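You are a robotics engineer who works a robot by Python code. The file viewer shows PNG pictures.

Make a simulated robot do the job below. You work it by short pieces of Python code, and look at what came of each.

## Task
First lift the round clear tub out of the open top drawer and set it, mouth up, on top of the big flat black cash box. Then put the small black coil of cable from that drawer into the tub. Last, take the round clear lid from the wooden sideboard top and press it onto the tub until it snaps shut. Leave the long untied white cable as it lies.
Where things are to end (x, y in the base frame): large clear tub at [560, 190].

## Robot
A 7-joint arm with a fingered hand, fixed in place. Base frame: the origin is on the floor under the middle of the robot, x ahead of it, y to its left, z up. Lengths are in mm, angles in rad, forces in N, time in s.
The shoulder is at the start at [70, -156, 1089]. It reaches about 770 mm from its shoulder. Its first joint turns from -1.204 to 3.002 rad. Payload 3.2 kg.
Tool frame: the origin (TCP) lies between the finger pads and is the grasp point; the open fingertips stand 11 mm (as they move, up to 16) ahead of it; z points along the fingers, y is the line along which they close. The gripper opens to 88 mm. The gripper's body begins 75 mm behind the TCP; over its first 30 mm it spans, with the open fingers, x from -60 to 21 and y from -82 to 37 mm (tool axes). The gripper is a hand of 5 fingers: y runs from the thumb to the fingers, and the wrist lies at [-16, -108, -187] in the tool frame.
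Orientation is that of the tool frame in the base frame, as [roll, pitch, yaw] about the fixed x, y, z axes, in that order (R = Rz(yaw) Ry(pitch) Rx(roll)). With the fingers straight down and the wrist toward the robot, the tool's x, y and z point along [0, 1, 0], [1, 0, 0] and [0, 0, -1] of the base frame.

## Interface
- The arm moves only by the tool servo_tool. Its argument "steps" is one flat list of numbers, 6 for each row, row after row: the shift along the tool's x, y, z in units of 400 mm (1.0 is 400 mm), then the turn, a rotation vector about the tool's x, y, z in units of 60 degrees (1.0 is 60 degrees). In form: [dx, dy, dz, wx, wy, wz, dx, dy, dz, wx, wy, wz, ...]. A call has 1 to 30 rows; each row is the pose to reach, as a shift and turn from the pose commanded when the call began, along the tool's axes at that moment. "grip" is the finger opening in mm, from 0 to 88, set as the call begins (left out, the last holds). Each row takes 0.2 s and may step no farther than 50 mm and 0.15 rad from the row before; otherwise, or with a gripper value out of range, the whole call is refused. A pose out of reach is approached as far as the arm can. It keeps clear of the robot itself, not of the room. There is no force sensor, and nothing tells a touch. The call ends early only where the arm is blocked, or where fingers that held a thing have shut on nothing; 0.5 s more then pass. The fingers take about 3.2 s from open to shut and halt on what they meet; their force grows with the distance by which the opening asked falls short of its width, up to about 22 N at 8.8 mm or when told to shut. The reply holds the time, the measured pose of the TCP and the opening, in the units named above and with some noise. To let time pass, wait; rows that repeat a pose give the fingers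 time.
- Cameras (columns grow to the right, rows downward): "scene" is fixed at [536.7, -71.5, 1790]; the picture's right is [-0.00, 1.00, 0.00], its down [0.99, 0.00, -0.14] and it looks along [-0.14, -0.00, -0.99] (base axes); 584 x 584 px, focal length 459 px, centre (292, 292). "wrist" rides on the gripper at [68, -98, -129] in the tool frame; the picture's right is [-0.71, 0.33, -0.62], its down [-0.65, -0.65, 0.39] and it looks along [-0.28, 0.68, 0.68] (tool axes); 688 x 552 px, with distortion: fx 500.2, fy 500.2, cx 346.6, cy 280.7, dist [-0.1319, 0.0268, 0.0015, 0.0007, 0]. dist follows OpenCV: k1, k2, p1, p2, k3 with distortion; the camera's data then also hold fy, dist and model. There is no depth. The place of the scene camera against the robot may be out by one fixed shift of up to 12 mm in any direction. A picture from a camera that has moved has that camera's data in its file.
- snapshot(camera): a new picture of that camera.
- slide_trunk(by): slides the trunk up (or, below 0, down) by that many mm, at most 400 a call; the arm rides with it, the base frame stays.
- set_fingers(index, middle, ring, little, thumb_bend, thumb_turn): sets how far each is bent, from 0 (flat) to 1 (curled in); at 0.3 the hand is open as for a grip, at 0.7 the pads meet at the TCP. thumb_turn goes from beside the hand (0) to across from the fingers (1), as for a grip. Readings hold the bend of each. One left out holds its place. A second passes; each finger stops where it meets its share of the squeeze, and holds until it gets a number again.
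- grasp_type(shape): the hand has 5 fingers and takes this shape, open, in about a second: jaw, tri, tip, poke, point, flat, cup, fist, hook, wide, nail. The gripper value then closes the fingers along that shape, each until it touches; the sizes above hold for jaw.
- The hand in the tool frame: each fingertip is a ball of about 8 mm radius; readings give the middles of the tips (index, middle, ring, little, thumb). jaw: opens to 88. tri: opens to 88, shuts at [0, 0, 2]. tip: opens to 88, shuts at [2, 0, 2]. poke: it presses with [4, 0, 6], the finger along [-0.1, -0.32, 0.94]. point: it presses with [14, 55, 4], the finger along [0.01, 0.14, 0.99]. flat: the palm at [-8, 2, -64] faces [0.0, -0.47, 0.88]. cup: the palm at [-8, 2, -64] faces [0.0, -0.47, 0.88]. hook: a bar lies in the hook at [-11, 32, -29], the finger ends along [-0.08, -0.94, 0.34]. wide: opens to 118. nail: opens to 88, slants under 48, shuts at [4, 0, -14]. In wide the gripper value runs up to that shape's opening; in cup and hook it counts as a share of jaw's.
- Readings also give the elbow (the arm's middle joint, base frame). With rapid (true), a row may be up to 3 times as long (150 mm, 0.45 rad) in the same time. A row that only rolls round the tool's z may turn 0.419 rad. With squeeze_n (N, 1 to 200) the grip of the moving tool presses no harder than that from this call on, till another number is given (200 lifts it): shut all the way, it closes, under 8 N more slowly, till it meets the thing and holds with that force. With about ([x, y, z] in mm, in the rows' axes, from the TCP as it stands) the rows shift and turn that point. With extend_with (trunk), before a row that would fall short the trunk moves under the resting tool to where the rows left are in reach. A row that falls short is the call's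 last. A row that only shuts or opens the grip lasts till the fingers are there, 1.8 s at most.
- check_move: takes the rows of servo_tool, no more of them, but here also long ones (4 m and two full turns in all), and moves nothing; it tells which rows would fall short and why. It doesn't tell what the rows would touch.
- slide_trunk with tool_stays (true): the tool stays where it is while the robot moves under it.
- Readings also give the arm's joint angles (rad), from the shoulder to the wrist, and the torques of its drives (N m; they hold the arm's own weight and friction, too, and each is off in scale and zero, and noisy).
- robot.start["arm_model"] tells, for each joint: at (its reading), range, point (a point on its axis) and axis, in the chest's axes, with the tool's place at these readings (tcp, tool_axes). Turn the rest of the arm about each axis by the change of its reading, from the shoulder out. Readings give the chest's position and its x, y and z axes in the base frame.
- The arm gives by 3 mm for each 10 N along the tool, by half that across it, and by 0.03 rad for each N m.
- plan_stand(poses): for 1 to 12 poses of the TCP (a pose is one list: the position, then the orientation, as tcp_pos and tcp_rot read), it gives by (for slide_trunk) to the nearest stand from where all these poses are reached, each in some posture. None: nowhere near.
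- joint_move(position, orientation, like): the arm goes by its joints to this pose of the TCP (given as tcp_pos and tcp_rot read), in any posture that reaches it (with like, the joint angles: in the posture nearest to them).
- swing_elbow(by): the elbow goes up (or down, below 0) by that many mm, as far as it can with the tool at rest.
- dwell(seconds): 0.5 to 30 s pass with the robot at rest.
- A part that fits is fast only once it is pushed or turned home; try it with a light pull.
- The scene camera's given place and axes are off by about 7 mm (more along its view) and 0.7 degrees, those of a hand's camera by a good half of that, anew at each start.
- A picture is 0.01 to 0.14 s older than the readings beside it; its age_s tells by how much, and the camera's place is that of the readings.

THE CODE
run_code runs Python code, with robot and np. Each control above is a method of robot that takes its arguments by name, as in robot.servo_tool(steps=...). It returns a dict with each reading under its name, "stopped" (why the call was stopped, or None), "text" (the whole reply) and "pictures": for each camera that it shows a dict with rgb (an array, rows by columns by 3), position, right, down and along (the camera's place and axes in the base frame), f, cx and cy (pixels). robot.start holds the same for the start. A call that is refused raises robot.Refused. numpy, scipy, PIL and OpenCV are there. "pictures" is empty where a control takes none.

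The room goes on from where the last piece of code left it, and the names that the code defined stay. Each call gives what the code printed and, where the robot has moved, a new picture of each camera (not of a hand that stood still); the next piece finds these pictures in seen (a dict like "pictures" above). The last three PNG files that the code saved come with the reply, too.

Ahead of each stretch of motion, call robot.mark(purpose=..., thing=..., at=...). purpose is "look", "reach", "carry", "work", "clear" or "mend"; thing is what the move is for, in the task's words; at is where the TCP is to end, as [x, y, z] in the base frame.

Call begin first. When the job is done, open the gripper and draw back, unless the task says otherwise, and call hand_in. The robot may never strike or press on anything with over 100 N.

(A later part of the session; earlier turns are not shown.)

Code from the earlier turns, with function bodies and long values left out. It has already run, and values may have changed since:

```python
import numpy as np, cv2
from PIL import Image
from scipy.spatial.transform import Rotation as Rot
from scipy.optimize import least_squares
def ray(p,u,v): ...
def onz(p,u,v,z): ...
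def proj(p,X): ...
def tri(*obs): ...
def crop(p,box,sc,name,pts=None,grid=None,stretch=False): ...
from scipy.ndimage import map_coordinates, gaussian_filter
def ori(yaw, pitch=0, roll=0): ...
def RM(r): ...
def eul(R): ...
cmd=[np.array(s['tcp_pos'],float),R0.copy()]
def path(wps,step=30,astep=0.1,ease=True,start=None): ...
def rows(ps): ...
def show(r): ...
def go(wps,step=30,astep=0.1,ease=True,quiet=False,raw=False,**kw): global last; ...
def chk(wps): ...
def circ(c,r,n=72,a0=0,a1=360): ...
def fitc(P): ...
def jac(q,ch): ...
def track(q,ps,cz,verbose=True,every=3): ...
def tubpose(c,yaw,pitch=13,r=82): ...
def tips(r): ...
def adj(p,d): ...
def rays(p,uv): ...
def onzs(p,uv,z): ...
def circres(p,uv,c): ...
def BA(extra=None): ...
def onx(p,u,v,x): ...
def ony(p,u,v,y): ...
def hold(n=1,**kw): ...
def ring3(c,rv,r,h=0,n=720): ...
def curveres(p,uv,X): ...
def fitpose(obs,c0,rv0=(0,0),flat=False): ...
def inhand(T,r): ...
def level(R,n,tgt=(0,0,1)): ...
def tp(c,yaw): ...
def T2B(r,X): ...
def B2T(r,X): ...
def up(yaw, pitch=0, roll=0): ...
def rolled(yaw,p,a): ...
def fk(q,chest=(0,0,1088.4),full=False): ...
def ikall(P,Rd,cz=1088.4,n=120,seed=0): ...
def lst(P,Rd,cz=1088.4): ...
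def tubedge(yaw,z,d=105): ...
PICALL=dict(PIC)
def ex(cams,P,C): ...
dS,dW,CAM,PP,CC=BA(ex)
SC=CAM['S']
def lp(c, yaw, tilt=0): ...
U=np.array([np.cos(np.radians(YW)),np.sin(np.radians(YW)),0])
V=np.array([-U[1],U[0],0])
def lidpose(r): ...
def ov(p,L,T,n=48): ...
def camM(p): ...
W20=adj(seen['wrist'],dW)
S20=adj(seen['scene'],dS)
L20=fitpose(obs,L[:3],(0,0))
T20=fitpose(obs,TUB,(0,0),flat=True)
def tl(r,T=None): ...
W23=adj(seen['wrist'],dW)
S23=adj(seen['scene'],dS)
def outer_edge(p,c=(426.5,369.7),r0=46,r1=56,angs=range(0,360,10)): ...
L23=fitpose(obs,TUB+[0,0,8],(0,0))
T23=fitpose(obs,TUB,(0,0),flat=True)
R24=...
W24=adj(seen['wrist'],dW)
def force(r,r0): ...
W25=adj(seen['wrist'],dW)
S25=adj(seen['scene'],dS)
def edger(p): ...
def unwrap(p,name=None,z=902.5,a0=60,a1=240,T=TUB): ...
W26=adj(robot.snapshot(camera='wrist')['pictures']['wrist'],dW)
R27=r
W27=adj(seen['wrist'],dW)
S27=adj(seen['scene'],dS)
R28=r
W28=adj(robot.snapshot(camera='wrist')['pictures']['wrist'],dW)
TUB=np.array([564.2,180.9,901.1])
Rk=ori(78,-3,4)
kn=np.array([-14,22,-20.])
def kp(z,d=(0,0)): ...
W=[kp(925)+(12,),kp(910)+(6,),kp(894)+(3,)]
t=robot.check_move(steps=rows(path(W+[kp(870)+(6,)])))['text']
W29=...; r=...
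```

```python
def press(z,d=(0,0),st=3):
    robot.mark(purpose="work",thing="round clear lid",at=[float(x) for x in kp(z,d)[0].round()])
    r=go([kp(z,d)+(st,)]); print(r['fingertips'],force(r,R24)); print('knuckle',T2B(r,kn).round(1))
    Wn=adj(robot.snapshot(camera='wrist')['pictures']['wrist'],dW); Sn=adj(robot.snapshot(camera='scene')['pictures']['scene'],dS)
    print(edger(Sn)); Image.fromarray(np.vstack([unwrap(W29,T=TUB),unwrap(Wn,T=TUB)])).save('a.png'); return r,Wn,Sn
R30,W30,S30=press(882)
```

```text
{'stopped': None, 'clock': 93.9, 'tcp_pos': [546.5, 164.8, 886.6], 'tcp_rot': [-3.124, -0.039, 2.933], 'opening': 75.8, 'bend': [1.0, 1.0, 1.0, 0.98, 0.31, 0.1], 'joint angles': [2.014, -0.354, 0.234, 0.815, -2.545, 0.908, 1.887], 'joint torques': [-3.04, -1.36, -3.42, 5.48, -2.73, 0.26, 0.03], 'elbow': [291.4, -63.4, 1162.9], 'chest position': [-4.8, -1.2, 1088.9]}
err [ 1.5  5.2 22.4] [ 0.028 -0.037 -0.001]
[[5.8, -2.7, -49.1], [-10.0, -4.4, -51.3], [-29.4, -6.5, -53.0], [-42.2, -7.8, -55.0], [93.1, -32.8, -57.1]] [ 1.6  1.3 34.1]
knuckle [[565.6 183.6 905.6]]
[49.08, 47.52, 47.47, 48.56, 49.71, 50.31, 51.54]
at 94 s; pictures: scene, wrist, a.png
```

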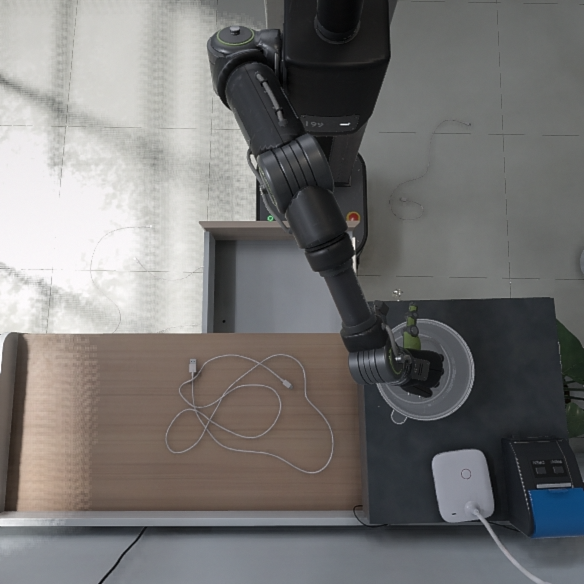

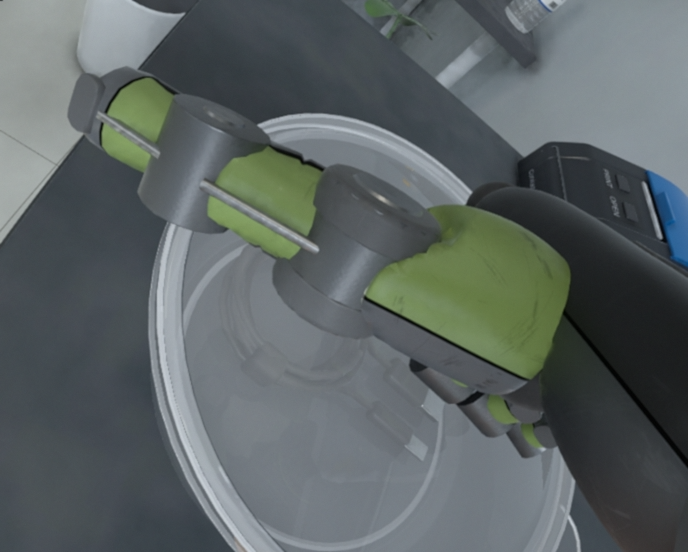

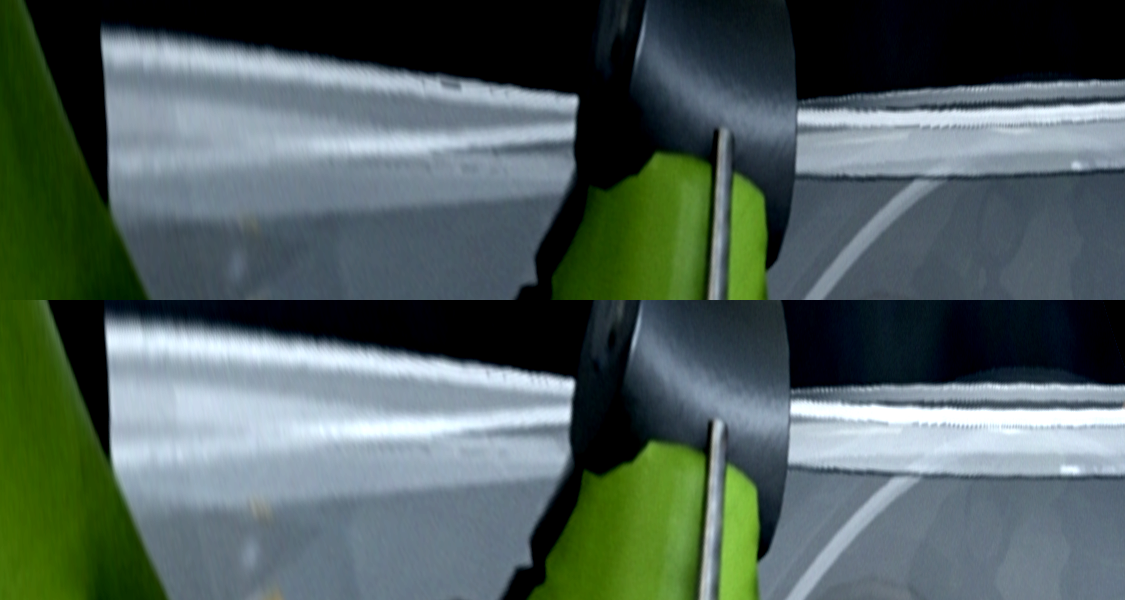

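```python
T0=CC['rim2'][:3]
def cz(p,r,z,T=T0,n=180): return proj(p,circ([T[0],T[1],z],r,n))
W7c=adj(PICALL['W7'],dW); W13c=adj(PICALL['W13'],dW)
crop(W7c,(130,70,290,230),7,'a.png',grid=10,stretch=(50,190))
crop(W13c,(230,105,450,330),5,'b.png',grid=10,stretch=(50,190))
crop(W20,(70,215,230,375),7,'c.png',grid=10,stretch=(70,210))
```

```text
at 94 s; pictures: a.png, b.png, c.png
```

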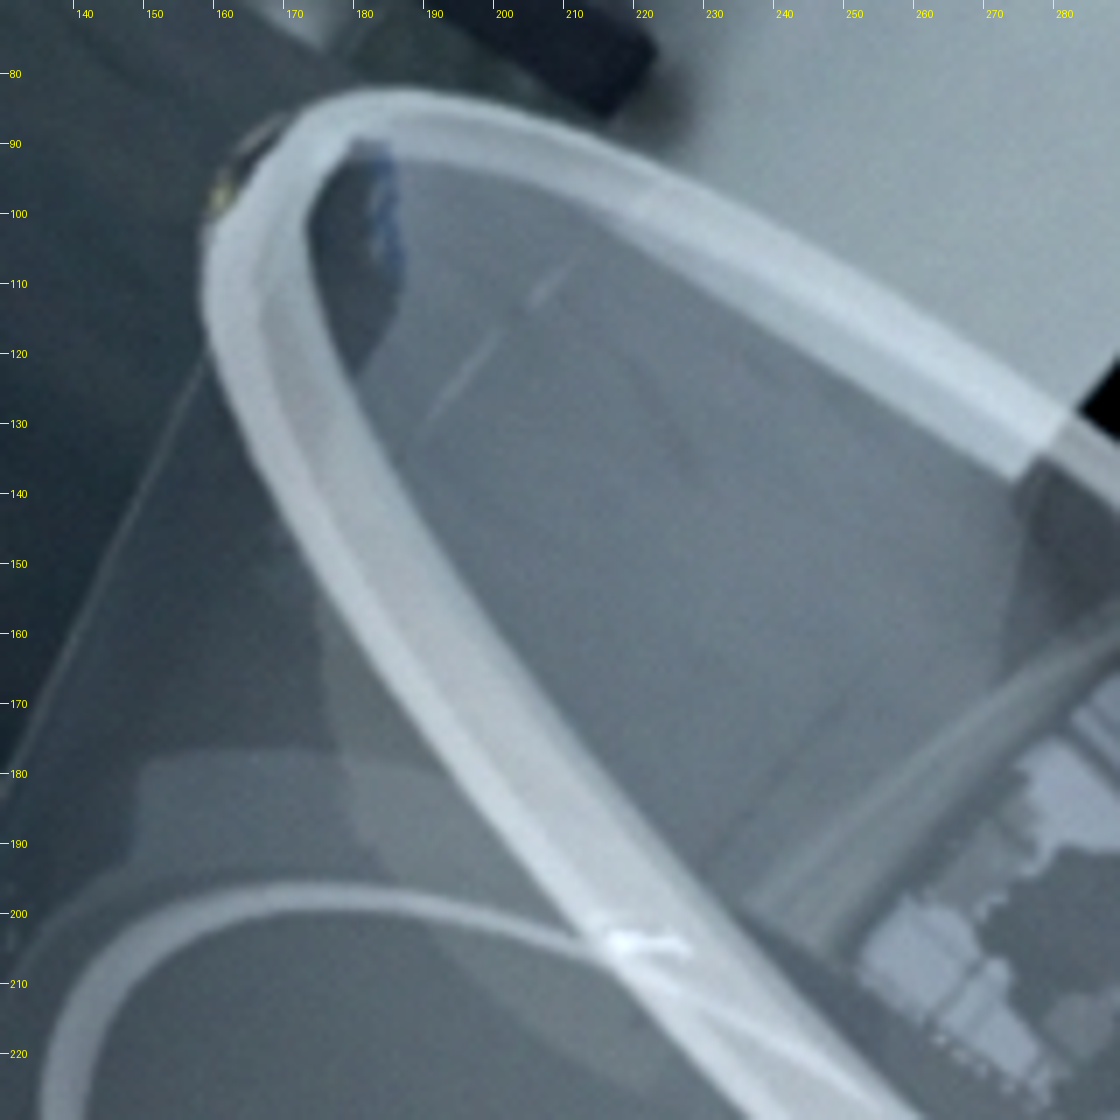

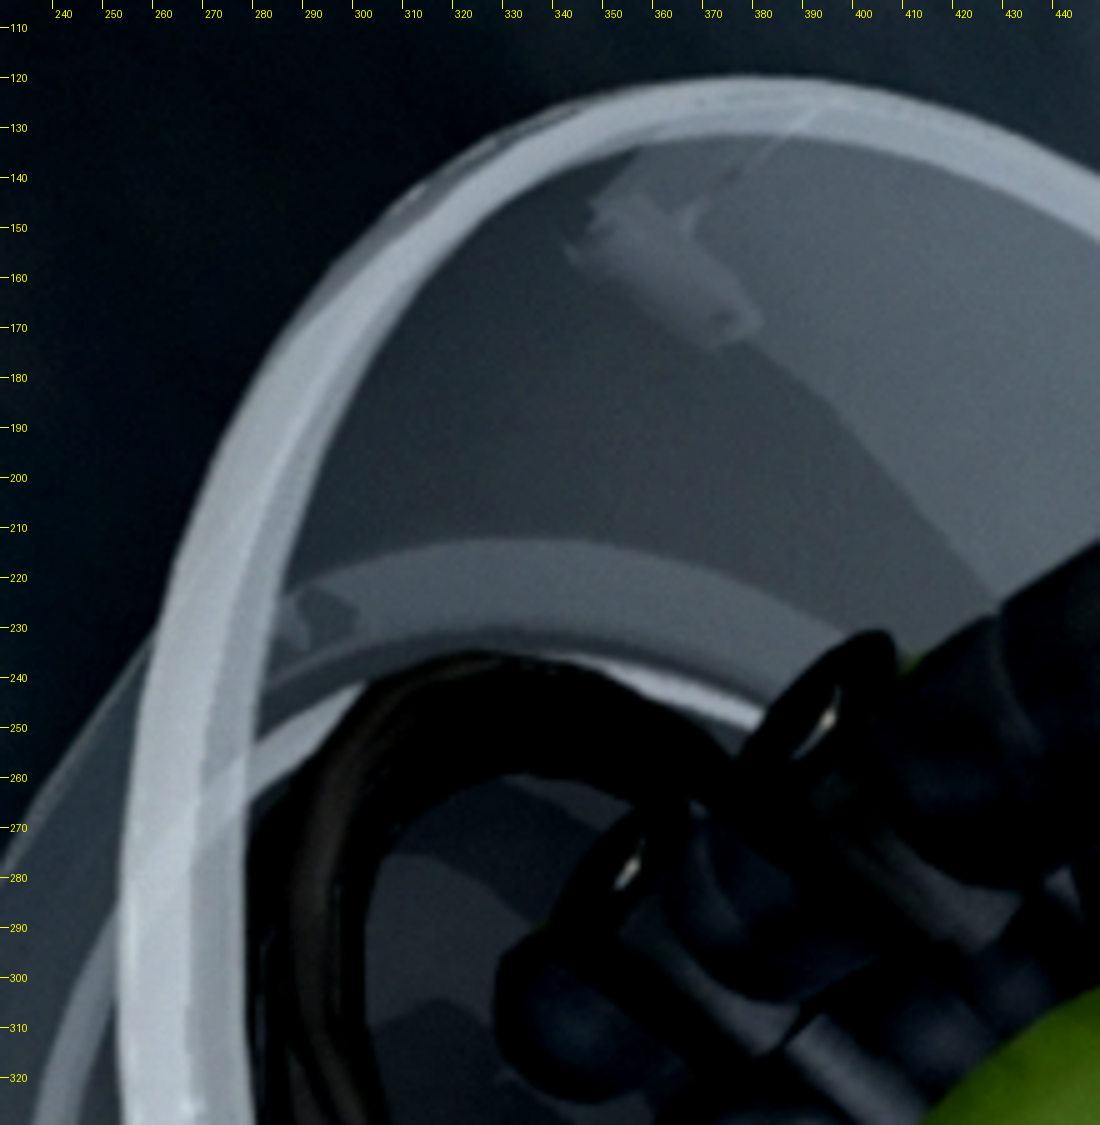

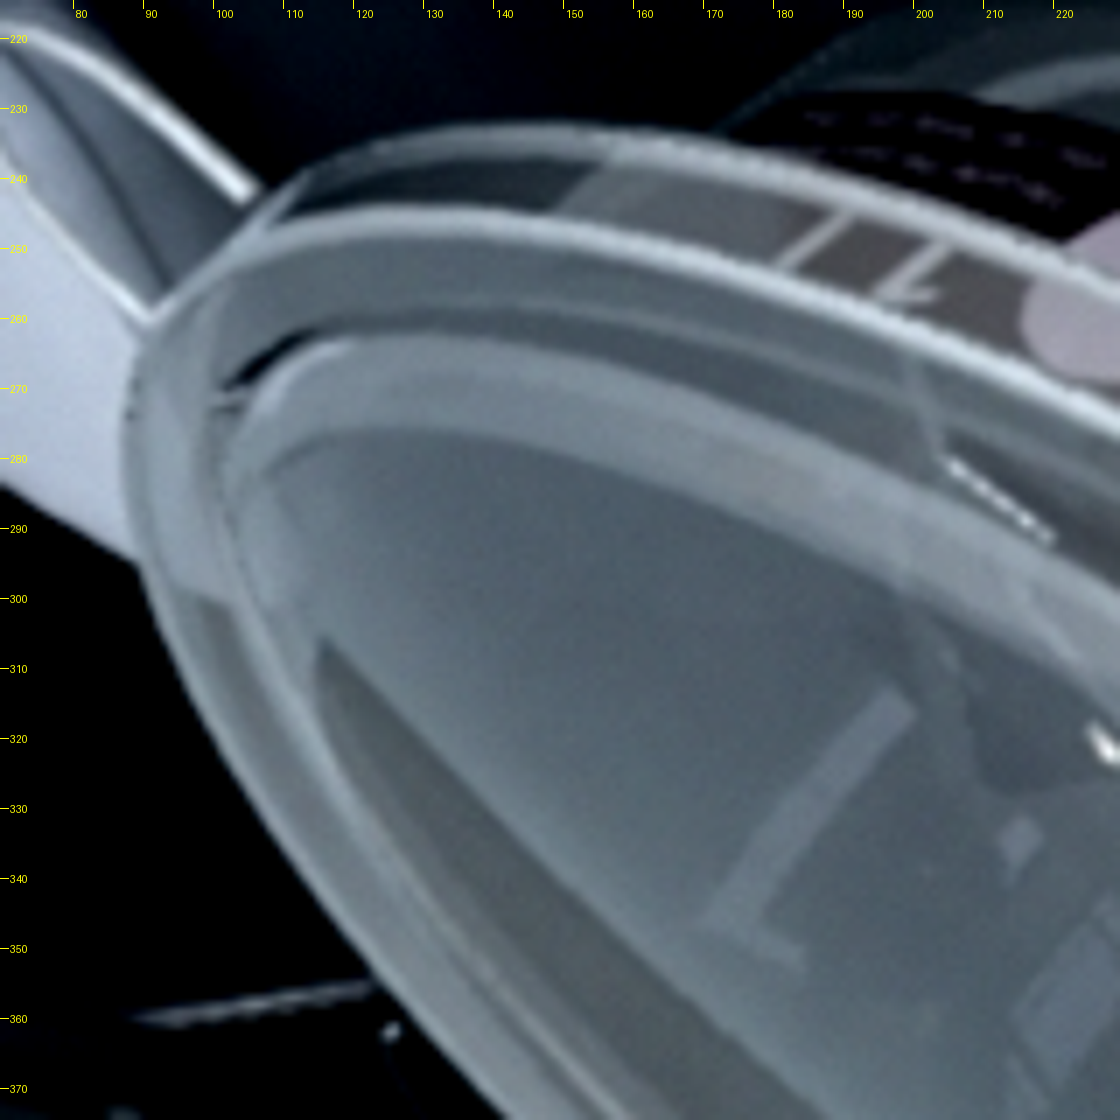

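```python
from scipy.ndimage import gaussian_filter1d
def prof(p,T,a,z=902.5,da=3):
    rr=np.arange(108,72,-.05); aa=np.radians(np.linspace(a-da,a+da,25)); Rr,Aa=np.meshgrid(rr,aa,indexing='ij')
    X=np.c_[(T[0]+Rr*np.cos(Aa)).ravel(),(T[1]+Rr*np.sin(Aa)).ravel(),np.full(Rr.size,z)]; uv=proj(p,X)
    g=map_coordinates(p['rgb'].astype(float).mean(2),[uv[:,1],uv[:,0]],order=1).reshape(Rr.shape).mean(1)
    n=np.array([np.cos(np.radians(a)),np.sin(np.radians(a))]); t=((T[:2]+90*n-p['position'][:2])@n)/(p['position'][2]-z)
    return rr,gaussian_filter1d(g,4),t
def gaps(p,T,angs,slope,off):
    out=[]
    for a in angs:
        rr,g,t=prof(p,T,a); d=np.gradient(g); i=d[:480].argmax(); ex=rr[i]-(off+slope*t); m=np.abs(rr-ex)<2.2+.6*t
        j=np.where(m)[0][d[m].argmin()]; out.append((t,rr[i],rr[j]))
    return np.array(out)
A=[]
for n,p_,T,angs,sl,of in [('W12',adj(PICALL['W12'],dW),T0,range(92,130,6),4.5,3),('W14',adj(PICALL['W14'],dW),T0,range(92,130,6),4.5,3),('W13',W13c,T0,range(86,130,6),4.5,3),('W8',CAM['W8'],T0,range(60,110,8),4.5,3),
   ('W24',W24,T0,range(74,130,6),8,6.5),('W25',W25,T0,range(74,130,6),8,6.5),('W26',W26,TUB,range(76,130,6),8,6.5),('W27',W27,TUB,range(78,130,6),8,6.5),('W29',W29,TUB,range(84,130,6),8,6.5),('W30',W30,TUB,range(84,130,6),8,6.5)]:
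    G=gaps(p_,T,angs,sl,of); w=G[:,1]-G[:,2]; print(n,np.polyfit(G[:,0],w,1).round(2),[(round(a,2),round(b,1)) for a,b in zip(G[:,0].tolist(),w.tolist())])
```

```text
W12 [3.7  2.46] [(1.05, 6.4), (0.96, 6.0), (0.87, 5.6), (0.77, 5.2), (0.67, 4.8), (0.57, 4.5), (0.47, 4.3)]
W14 [3.62 2.46] [(0.97, 6.1), (0.89, 5.6), (0.81, 5.3), (0.72, 4.9), (0.63, 4.6), (0.53, 4.4), (0.44, 4.1)]
W13 [3.28 2.92] [(2.01, 8.6), (1.86, 9.5), (1.7, 8.8), (1.54, 8.2), (1.36, 7.5), (1.19, 6.8), (1.01, 6.0), (0.83, 5.5)]
W8 [ 6.73 -3.58] [(2.88, 19.5), (2.8, 12.6), (2.68, 13.9), (2.52, 12.4), (2.33, 11.6), (2.1, 10.8), (1.85, 9.6)]
W24 [8.24 6.32] [(1.28, 17.1), (1.22, 16.3), (1.16, 15.8), (1.1, 15.3), (1.02, 14.6), (0.95, 14.1), (0.87, 13.5), (0.78, 12.7), (0.7, 12.0), (0.61, 11.4)]
W25 [7.63 6.32] [(1.43, 17.3), (1.37, 16.9), (1.3, 16.1), (1.23, 15.6), (1.15, 15.0), (1.06, 14.3), (0.97, 13.7), (0.88, 13.0), (0.78, 12.2), (0.68, 11.6)]
W26 [8.02 6.09] [(1.43, 17.6), (1.36, 17.3), (1.29, 16.3), (1.21, 15.6), (1.13, 15.0), (1.04, 14.3), (0.94, 13.7), (0.85, 12.9), (0.75, 12.1)]
W27 [7.6  6.64] [(1.16, 15.4), (1.1, 15.0), (1.04, 14.5), (0.97, 14.0), (0.89, 13.4), (0.81, 12.8), (0.73, 12.1), (0.65, 11.6), (0.56, 10.8)]
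W29 [7.22 6.76] [(1.6, 18.1), (1.53, 17.8), (1.44, 17.4), (1.35, 16.5), (1.25, 15.8), (1.14, 14.9), (1.03, 14.2), (0.91, 13.2)]
W30 [7.53 6.51] [(1.64, 19.0), (1.55, 17.8), (1.46, 17.5), (1.36, 16.9), (1.26, 15.9), (1.15, 15.1), (1.03, 14.3), (0.91, 13.3)]
at 94 s; pictures: none, as the robot has not moved
```

```python
def snap(p,X,sign,w=3.0,c=None):
    # nearest edge across the projected curve; sign=+1: brighter toward the circle's middle
    g=gaussian_filter(p['rgb'].astype(float).mean(2),.6); a=proj(p,X); t=np.gradient(a,axis=0); t/=np.linalg.norm(t,axis=1)[:,None]; n=np.c_[-t[:,1],t[:,0]]
    n*=np.sign(((proj(p,c)-a)*n).sum(1))[:,None]; ss=np.arange(-w,w+.01,.1); out=[]
    for ai,ni,ti in zip(a,n,t):
        v=np.mean([map_coordinates(g,[ai[1]+ss*ni[1]+k*ti[1],ai[0]+ss*ni[0]+k*ti[0]],order=3,prefilter=False) for k in (-2,-1,0,1,2)],0); d=np.gradient(v)*sign; i=d.argmax()
        if 0<i<len(ss)-1 and d[i]>.15: out.append(ai+ss[i]*ni)
    return np.array(out)
def arc(c,rv,r,h,a0,a1,n=24): return (Rot.from_rotvec([rv[0],rv[1],0]).as_matrix()@circ([0,0,h],r,n,a0,a1).T).T+c
def seatfit(Wc,Sc,L,T,edges,its=3):
    x=np.r_[np.zeros(6),L,7.3,94.1]; Tt=np.r_[T0[:2],903.0]; x[:3]=camM(Wc).T@(T0-T[:3]); x[6:9]+=T0-T[:3]
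    def geo(x,k):
        return {'lt':(x[6:9],x[9:11],x[12],0),'lb':(x[6:9],x[9:11],x[12],-x[11]),'rob':(Tt,(0,0),90.25,-3.7),'rit':(Tt,(0,0),87.8,0),'rib':(Tt,(0,0),87.8,-3.7),'fo':(Tt,(0,0),69.7,-56.3),'fi':(Tt,(0,0),67.6,-55.5),'fo2':(Tt,(0,0),69.7,-55.5),'fi2':(Tt,(0,0),67.6,-56.3)}[k]
    for it in range(its):
        Wa=adj(Wc,x[:6]); O=[]
        for cam,k,a0,a1,sg in edges:
            p=Wa if cam=='W' else Sc; g=geo(x,k); uv=snap(p,arc(*g,a0,a1),sg,(4 if it==0 else 2.5) if cam=='W' else 1.8,g[0])
            if len(uv): O.append((cam,k,uv))
        def f(y):
            Wa=adj(Wc,y[:6]); r=[y[:6]/[2,2,2,3,3,3]]
            for cam,k,uv in O:
                c,rv,rr,h=geo(y,k); r.append(curveres(Wa if cam=='W' else Sc,uv,ring3(c,rv,rr+(y[13] if cam=='S' else 0),h))/(.6 if cam=='W' else .3))
            return np.concatenate(r)
        so=least_squares(f,np.r_[x,0.5],loss='soft_l1',x_scale=np.r_[np.ones(9),.01,.01,1,1,1]); x=so.x[:13]
    print('rms',np.sqrt(np.mean(so.fun**2)).round(2),'lid-tub',(x[6:9]-Tt).round(2),'tilt',np.degrees(x[9:11]).round(2),'h,R',x[11:13].round(2),so.x[13].round(2),'cam',x[:6].round(1))
    return x,O
ed=[('W','lb',245,300,1),('W','lt',-15,15,1),('W','lt',25,80,1),('W','rob',250,310,1),('W','rit',250,310,-1),('W','fo',235,290,1),('W','fi',235,290,-1),('W','fo2',20,60,1),('W','fi2',20,60,-1),
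 ('S','lt',20,130,1),('S','lt',150,185,1),('S','lb',195,230,1),('S','lb',255,315,1)]
x20,O=seatfit(W20,S20,L20,T20,ed)
n=Rot.from_rotvec([*x20[9:11],0]).as_matrix()[:,2]
for nm,P_ in (('near rim',T0-90.2*U),('cross1',T0-6.3*U+90*V),('cross2',T0-6.3*U-90*V)): print(nm,(x20[8]-((P_[:2]-x20[6:8])@n[:2])/n[2]-903).round(2))
crop(W20,(60,190,460,530),3,'a.png',pts=[uv for c,k,uv in O if c=='W'],stretch=(40,220))
```

```text
rms 0.79 lid-tub [-11.66 -25.25   3.81] tilt [ 3.18 -1.97] h,R [ 2.94 95.52] -0.49 cam [-0.4 -0.6  2.7  9.6  0.8 -1. ]
near rim -0.27
cross1 4.83
cross2 5.59
at 94 s; pictures: a.png
```

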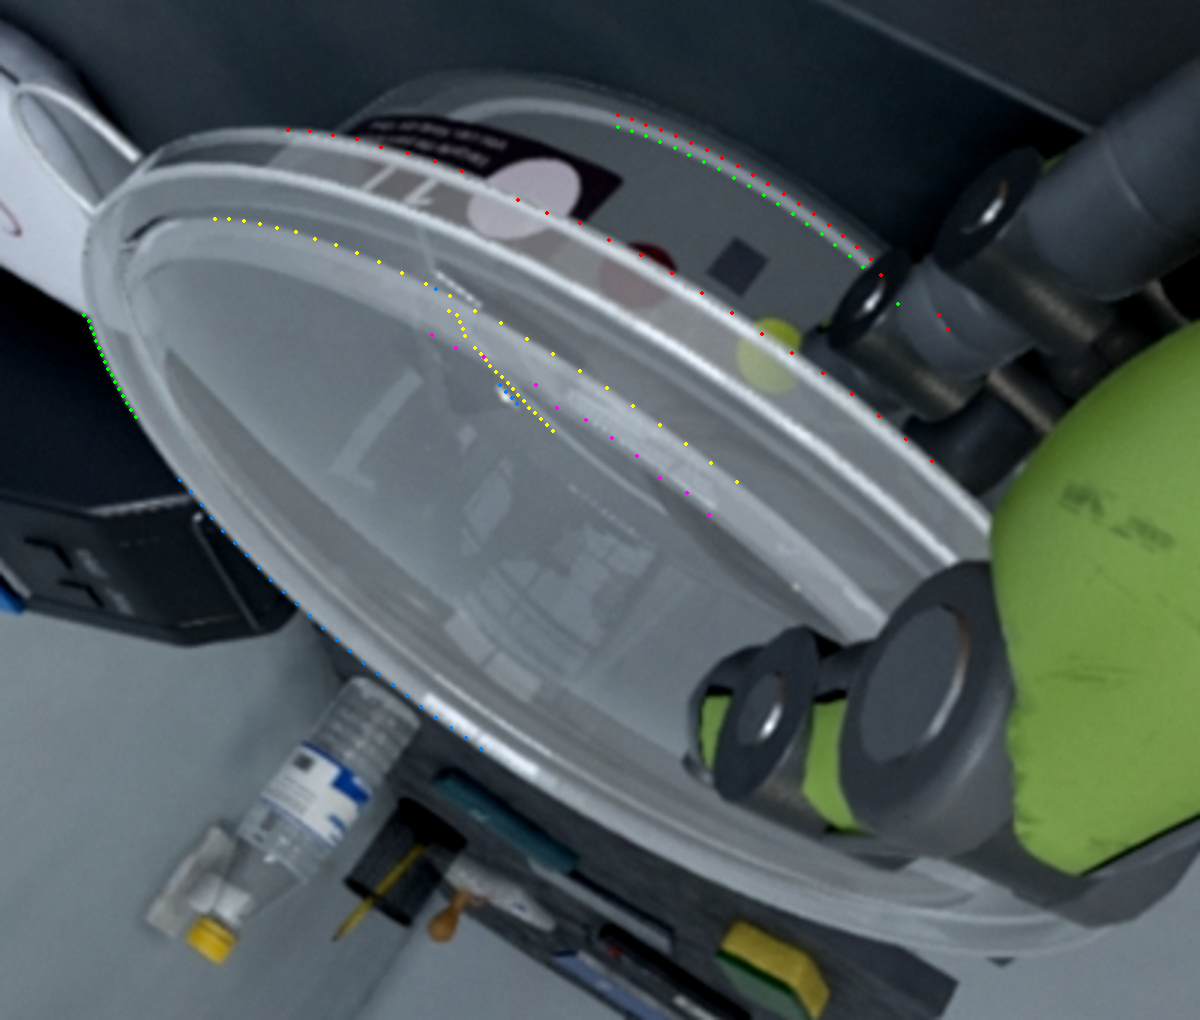

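```python
import inspect
def seatfit2(Wc,Sc,L,T,edges,H=7.4,R_=94.0):
    x=np.r_[np.zeros(6),L]; Tt=np.r_[T0[:2],903.0]; x[:3]=camM(Wc).T@(T0-T[:3]); x[6:9]+=T0-T[:3]
    def geo(x,k):
        return {'lt':(x[6:9],x[9:11],R_,0),'ltn':(x[6:9],x[9:11],R_,-1.2),'lb':(x[6:9],x[9:11],R_,-H),'rob':(Tt,(0,0),90.25,-3.7),'rit':(Tt,(0,0),87.8,0),'fo':(Tt,(0,0),69.7,-56.3),'fi':(Tt,(0,0),67.6,-55.5),'fo2':(Tt,(0,0),69.7,-55.5),'fi2':(Tt,(0,0),67.6,-56.3)}[k]
    for it in range(3):
        Wa=adj(Wc,x[:6]); O=[]
        for cam,k,a0,a1,sg in edges:
            p=Wa if cam=='W' else Sc; g=geo(x,k); uv=snap(p,arc(*g,a0,a1),sg,(5 if it==0 else 3) if cam=='W' else 1.8,g[0])
            if len(uv): O.append((cam,k,uv))
        def f(y):
            Wa=adj(Wc,y[:6]); r=[y[:6]/[2,2,2,2,2,2]]
            for cam,k,uv in O:
                c,rv,rr,h=geo(y,k); r.append(curveres(Wa if cam=='W' else Sc,uv,ring3(c,rv,rr+(y[11] if cam=='S' else 0),h))/(.8 if cam=='W' else .3))
            return np.concatenate(r)
        so=least_squares(f,np.r_[x,0.5],loss='soft_l1',x_scale=np.r_[np.ones(9),.01,.01,1]); x=so.x[:11]
    print('rms',np.sqrt(np.mean(so.fun**2)).round(2),'lid-tub',(x[6:9]-Tt).round(2),'tilt',np.degrees(x[9:11]).round(2),so.x[11].round(2),'cam',x[:6].round(1),[len(o[2]) for o in O])
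    n=Rot.from_rotvec([*x[9:11],0]).as_matrix()[:,2]
    print([(nm,float((x[8]-((P_[:2]-x[6:8])@n[:2])/n[2]-903).round(2))) for nm,P_ in (('near rim',T0-90.2*U),('cross1',T0-6.3*U+90*V),('cross2',T0-6.3*U-90*V))])
    return x,O
ed2=ed+[('W','ltn',245,300,1)]
for H in (6.6,7.4):
    x20,O=seatfit2(W20,S20,L20,T20,ed2,H)
    x23,O=seatfit2(W23,S23,L23,T23,[e for e in ed2 if e[1] not in('rob','rit')],H)
```

```text
rms 1.18 lid-tub [-11.54 -25.34   5.57] tilt [ 2.1  -1.31] 0.94 cam [-1.8 -1.1  4.8 10.4  0.8  0. ] [22, 18, 24, 24, 24, 21, 22, 6, 21, 23, 24, 24, 24, 24]
[('near rim', 2.87), ('cross1', 6.22), ('cross2', 6.75)]
rms 0.85 lid-tub [0.93 2.33 1.57] tilt [-0.67  0.31] 0.81 cam [-1.  -1.5  6.4  1.2  0.2  0.2] [23, 13, 24, 24, 24, 5, 24, 24, 24, 24, 24, 24]
[('near rim', 2.76), ('cross1', 1.62), ('cross2', 1.75)]
rms 0.92 lid-tub [-11.55 -25.34   5.73] tilt [ 2.06 -1.22] 0.91 cam [-1.8 -1.1  4.8 10.2  0.9  0.2] [24, 18, 24, 24, 24, 21, 21, 6, 21, 23, 24, 24, 24, 24]
[('near rim', 3.13), ('cross1', 6.46), ('cross2', 6.8)]
rms 0.54 lid-tub [0.91 2.37 1.82] tilt [-0.8   0.33] 0.78 cam [-1.1 -1.3  6.   1.8  0.7  0.5] [23, 13, 24, 24, 24, 5, 24, 24, 24, 24, 24, 24]
[('near rim', 3.22), ('cross1', 1.81), ('cross2', 2.1)]
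at 94 s; pictures: none, as the robot has not moved
```

```python
R31,W31,S31=press(869,(-1,-1))
def gapfit(p_,T,angs=range(84,130,6)):
    G=gaps(p_,T,angs,6.8,6.4); w=G[:,1]-G[:,2]; print('lid over rim',((w-6.4)/G[:,0]-3.7).round(1))
gapfit(W30,TUB); gapfit(W31,TUB)
```

```text
{'stopped': 'stopped in row 7: the arm was blocked; the commanded pose is now the measured one', 'clock': 95.8, 'tcp_pos': [553.7, 167.0, 887.3], 'tcp_rot': [3.131, -0.027, 2.929], 'opening': 75.8, 'bend': [1.0, 1.0, 1.0, 0.98, 0.31, 0.1], 'joint angles': [2.03, -0.346, 0.239, 0.84, -2.512, 0.878, 1.85], 'joint torques': [10.92, 0.3, 0.26, -2.41, -0.22, 0.55, 0.15], 'elbow': [291.2, -66.0, 1168.8], 'chest position': [-0.1, -1.3, 1088.8]}
err [ 9.7  8.4 36.1] [ 0.053 -0.055 -0.006]
STOPPED clock: 95.8
tcp_pos: [553.7, 167.0, 887.3]
tcp_rot: [3.131, -0.027, 2.929]
opening: 75.8
shape: fingers
bend: [1.0, 1.0, 1.0, 0.98, 0.31, 0.1]
fingertips: [[5.8, -2.7, -49.1], [-9.4, -4.1, -49.8], [-29.4, -6.5, -53.0], [-42.2, -7.8, -55.0], [93.1, -32.8, -57.1]]
joint angles: [2.03, -0.346, 0.239, 0.84, -2.512, 0.878, 1.85]
joint torques: [10.92, 0.3, 0.26, -2.41, -0.22, 0.55, 0.15]
elbow: [291.2, -66.0, 1168.8]
joints allow a turn about the tool's z of: [0.0, -0.175]
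trunk travel left (down, up): [-715.0, 125.0]
chest position: [-0.1, -1.3, 1088.8]
chest axes: [[1.0, -0.0003, -0.0004], [0.0003, 1.0, 0.0006], [0.0004, -0.0006, 1.0]]
stopped in row 7: the arm was blocked; the commanded pose is now the measured one
[[5.8, -2.7, -49.1], [-9.4, -4.1, -49.8], [-29.4, -6.5, -53.0], [-42.2, -7.8, -55.0], [93.1, -32.8, -57.1]] [3.6 0.9 7.2]
knuckle [[572.5 185.2 907.1]]
[46.4, 47.11, 49.54, 52.73, 54.86, 54.95, 52.49]
lid over rim [1.2 3.7 3.9 4.  3.9 3.9 4.  3.9]
lid over rim [1.2 3.6 3.6 3.5 3.3 3.2 3.  3. ]
at 96 s; pictures: scene, wrist, a.png
```

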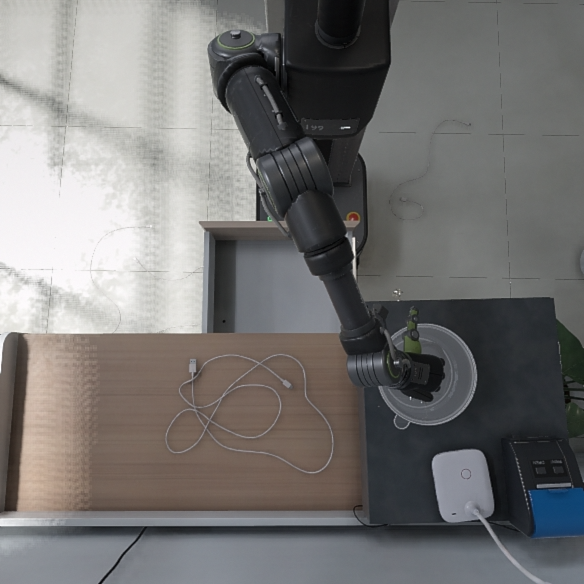

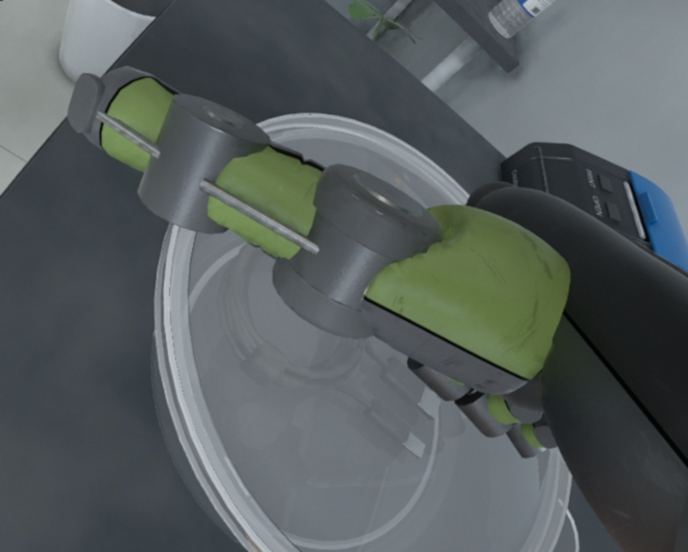

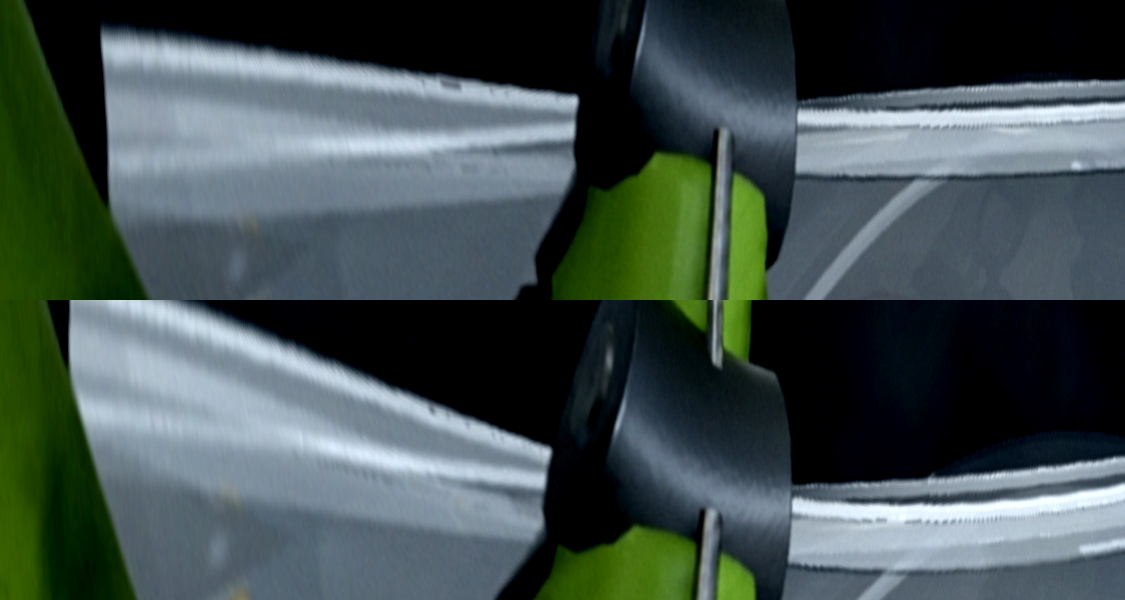

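```python
import re,ast
t=robot.check_move(steps=[0.0]*6)['text']; F=np.array(ast.literal_eval(t.split('(base frame): ')[1].split('\n')[0])); print(F-tips(R31))
cmd[0]=np.array(R31['tcp_pos'])+(F-tips(R31)).mean(0); cmd[1]=RM(R31); print(cmd[0])
def lidxy(Sn,c):
    E=outer_edge(Sn,c=c,angs=list(range(-75,105,5))+list(range(135,156,5))); return fitc(onzs(SC,list(E.values()),906.5))
print(lidxy(S25,(426.5,369.7)),lidxy(S30,(424,369)),lidxy(S31,(426,374)))
TUB=np.r_[lidxy(S31,(426,374))[0]-lidxy(S25,(426.5,369.7))[0]+T0[:2],901.1]; print(TUB)
gapfit(W31,TUB)
Image.fromarray(np.vstack([unwrap(W24,T=T0),unwrap(W30,T=np.array([564.2,180.9,901])),unwrap(W31,T=TUB)])).save('a.png')
```

```text
[[-1.64812023  0.20362716 -5.50734232]
 [-0.22164893  0.78913626 -4.78187376]
 [-1.33452461  0.4045483  -5.41518095]
 [-0.61546369 -0.59301818 -5.05501665]
 [-0.17880989  1.33778232 -4.54207477]]
[552.90028653 167.42841517 882.23970231]
(array([565.9, 185.6]), np.float64(94.7), 0.23) (array([565. , 180.9]), np.float64(94.7), 0.2) (array([573.8, 185.2]), np.float64(94.7), 0.23)
[573.07609637 185.02057147 901.1       ]
lid over rim [1.2 1.2 3.6 3.9 3.9 3.9 3.9 3.9]
at 96 s; pictures: scene, wrist, a.png
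```

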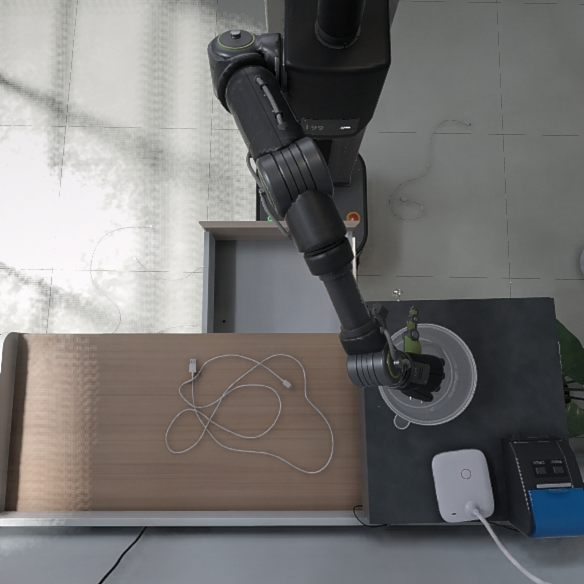

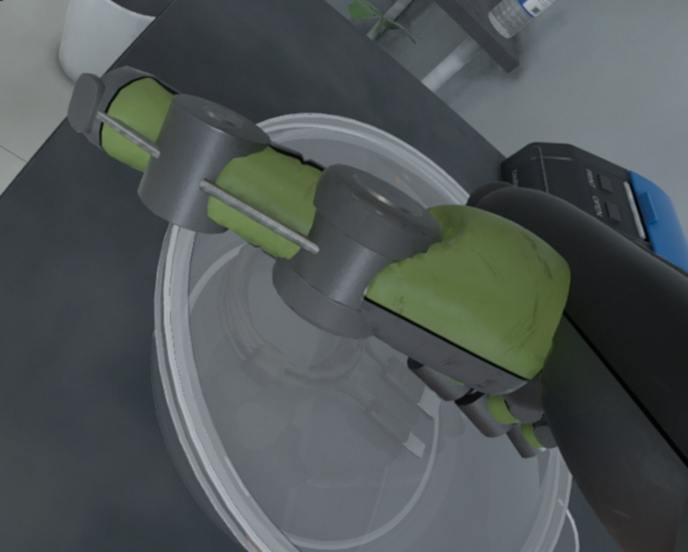

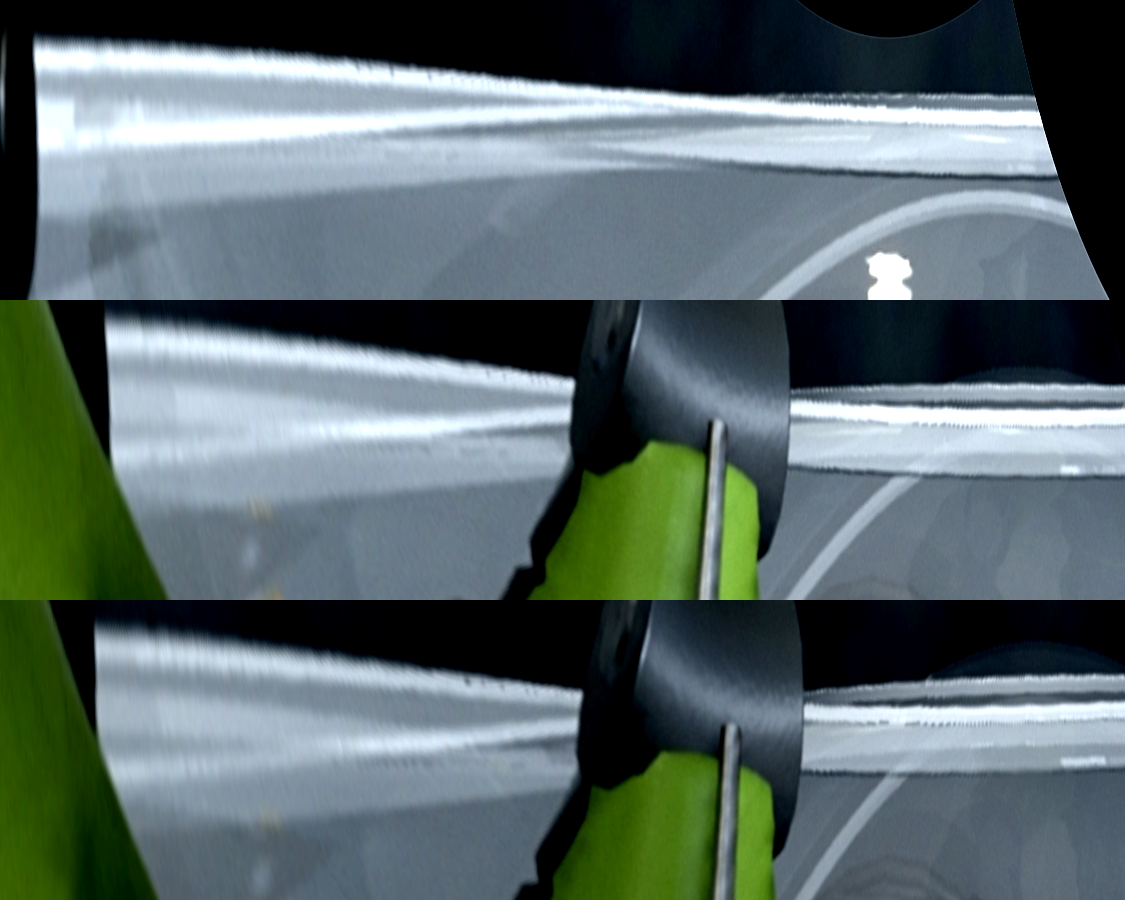

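```python
p=cmd[0]+[560-TUB[0]-1,190-TUB[1],0]
robot.mark(purpose="mend",thing="round clear tub",at=[float(x) for x in p.round()])
r=go([(p,cmd[1])],step=3.5); print(force(r,R24),T2B(r,kn))
Sn=robot.snapshot(camera='scene')['pictures']['scene']; print(lidxy(Sn,(428,367)))
```

```text
{'stopped': None, 'clock': 97.5, 'tcp_pos': [540.2, 171.8, 886.9], 'tcp_rot': [3.135, -0.031, 2.927], 'opening': 75.8, 'bend': [1.0, 1.0, 1.0, 0.98, 0.31, 0.1], 'joint angles': [2.096, -0.351, 0.264, 0.949, -2.485, 0.831, 1.833], 'joint torques': [10.32, 0.17, 0.5, -2.56, 0.0, 0.47, 0.11], 'elbow': [282.1, -64.1, 1183.0], 'chest position': [0.0, -1.8, 1088.7]}
err [ 1.4 -0.6  4.7] [-0.003  0.005 -0.002]
[ 3.  -0.3  8. ] [[559.13908233 190.0532741  906.6009935 ]]
(array([559.6, 189.8]), np.float64(94.7), 0.22)
at 98 s; pictures: scene, wrist
```

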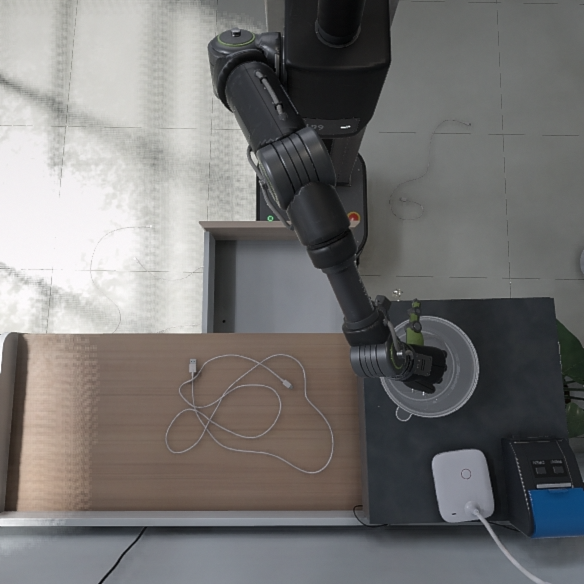

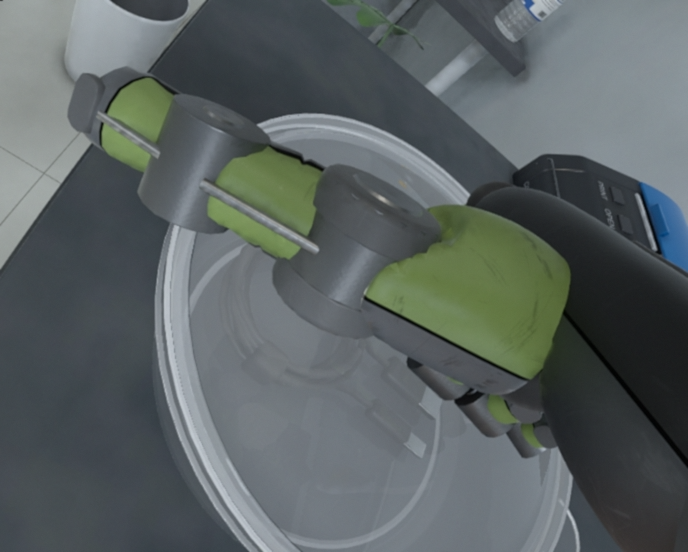

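```python
TUB=np.array([559.0,189.6,901.1]); YW=75; U=np.array([np.cos(np.radians(YW)),np.sin(np.radians(YW)),0]); V=np.array([-U[1],U[0],0]); Cc=np.r_[TUB[:2],0]
Rt=ori(YW,18); p=cmd[0].copy()
W=[(p+[0,0,26],cmd[1],12),(Cc-110*U+10*V+[0,0,918],ori(76,9,1)),(Cc-203*U+10*V+[0,0,885],Rt)]
t=robot.check_move(steps=rows(path(W+[(Cc-195*U+10*V+[0,0,842],Rt),(Cc-174*U+10*V+[0,0,842],Rt)],26)))['text']; print(t)
if 'every row' in t:
    robot.mark(purpose="reach",thing="round clear lid",at=[float(x) for x in (Cc-174*U+10*V+[0,0,842]).round()])
    r=go(W,step=26)
    r=robot.grasp_type(shape='flat'); last=r; R32=r; print(r['fingertips'],r['bend']); tl(r)
```

```text
every row is in reach
fingertips at the last pose, as now bent (base frame): [[493.0, 8.0, 890.0], [509.0, 2.0, 891.0], [526.0, -6.0, 892.0], [539.0, -12.0, 894.0], [402.0, 1.0, 890.0]]
{'stopped': None, 'clock': 100.4, 'tcp_pos': [497.3, -3.7, 886.8], 'tcp_rot': [2.84, -0.008, 2.885], 'opening': 75.8, 'bend': [1.0, 1.0, 1.0, 0.98, 0.31, 0.1], 'joint angles': [2.323, 0.435, 0.316, 1.709, -2.417, 0.649, 1.117], 'joint torques': [13.39, -1.84, 3.68, -2.96, 0.53, 0.56, 0.17], 'elbow': [255.0, -250.2, 1225.3], 'chest position': [-0.0, -2.1, 1088.9]}
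err [0.5 0.2 1.8] [-0.01   0.011  0.005]
[[12.1, 78.1, -20.9], [-10.6, 81.9, -12.2], [-35.7, 73.7, -14.9], [-59.1, 53.5, -26.0], [42.8, 40.6, -42.7]] [0.03, 0.07, 0.1, 0.17, 0.91, 0.01]
[(-134.4, 21.9, 930.4), (-128.0, -0.7, 923.0), (-136.5, -25.8, 922.9), (-159.0, -49.4, 927.2), (-176.8, 52.3, 940.4)]
at 101 s; pictures: scene, wrist
```

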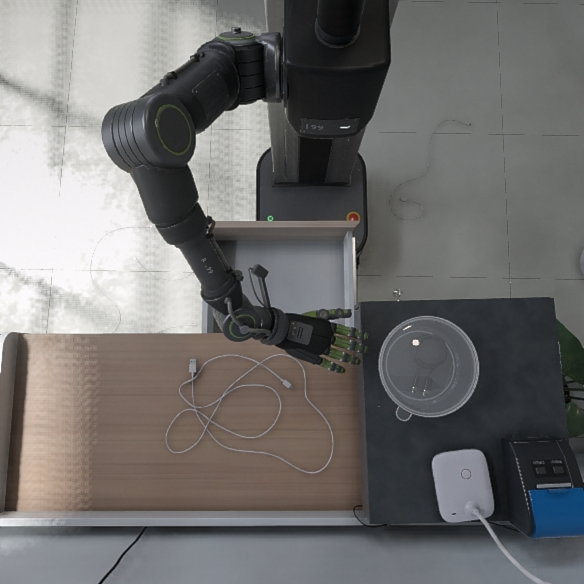

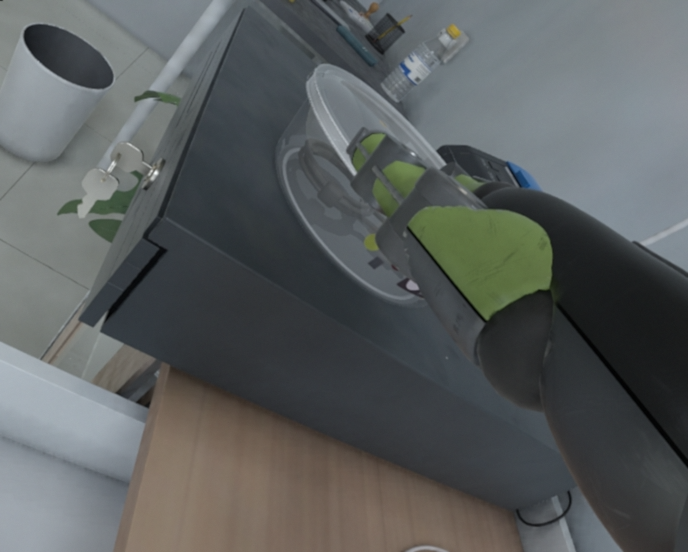

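```python
r=go([(cmd[0]+4*U+[0,0,-28],Rt),(cmd[0]+14*U+[0,0,-38],Rt)],step=12); R33=r; print(r['fingertips']); tl(r)
```

```text
{'stopped': None, 'clock': 103.1, 'tcp_pos': [500.3, 8.0, 849.5], 'tcp_rot': [2.84, -0.01, 2.885], 'opening': 0.0, 'bend': [0.0, 0.0, 0.0, 0.01, 0.87, 0.0], 'joint angles': [2.18, 0.435, 0.386, 1.658, -2.409, 0.586, 1.054], 'joint torques': [13.07, -0.78, 4.47, -2.31, 0.58, 0.5, 0.09], 'elbow': [274.1, -248.9, 1198.1], 'chest position': [-0.0, -2.1, 1088.4]}
err [-0.1 -1.6  2.5] [-0.01   0.013  0.005]
[[13.4, 81.1, -23.6], [-11.3, 89.6, -20.2], [-34.0, 82.0, -22.9], [-57.4, 62.1, -34.3], [36.2, 44.1, -41.6]]
[(-120.2, 23.0, 896.3), (-111.0, -1.6, 895.3), (-118.9, -24.4, 895.4), (-141.2, -48.0, 900.1), (-161.0, 45.5, 902.7)]
at 103 s; pictures: scene, wrist
```

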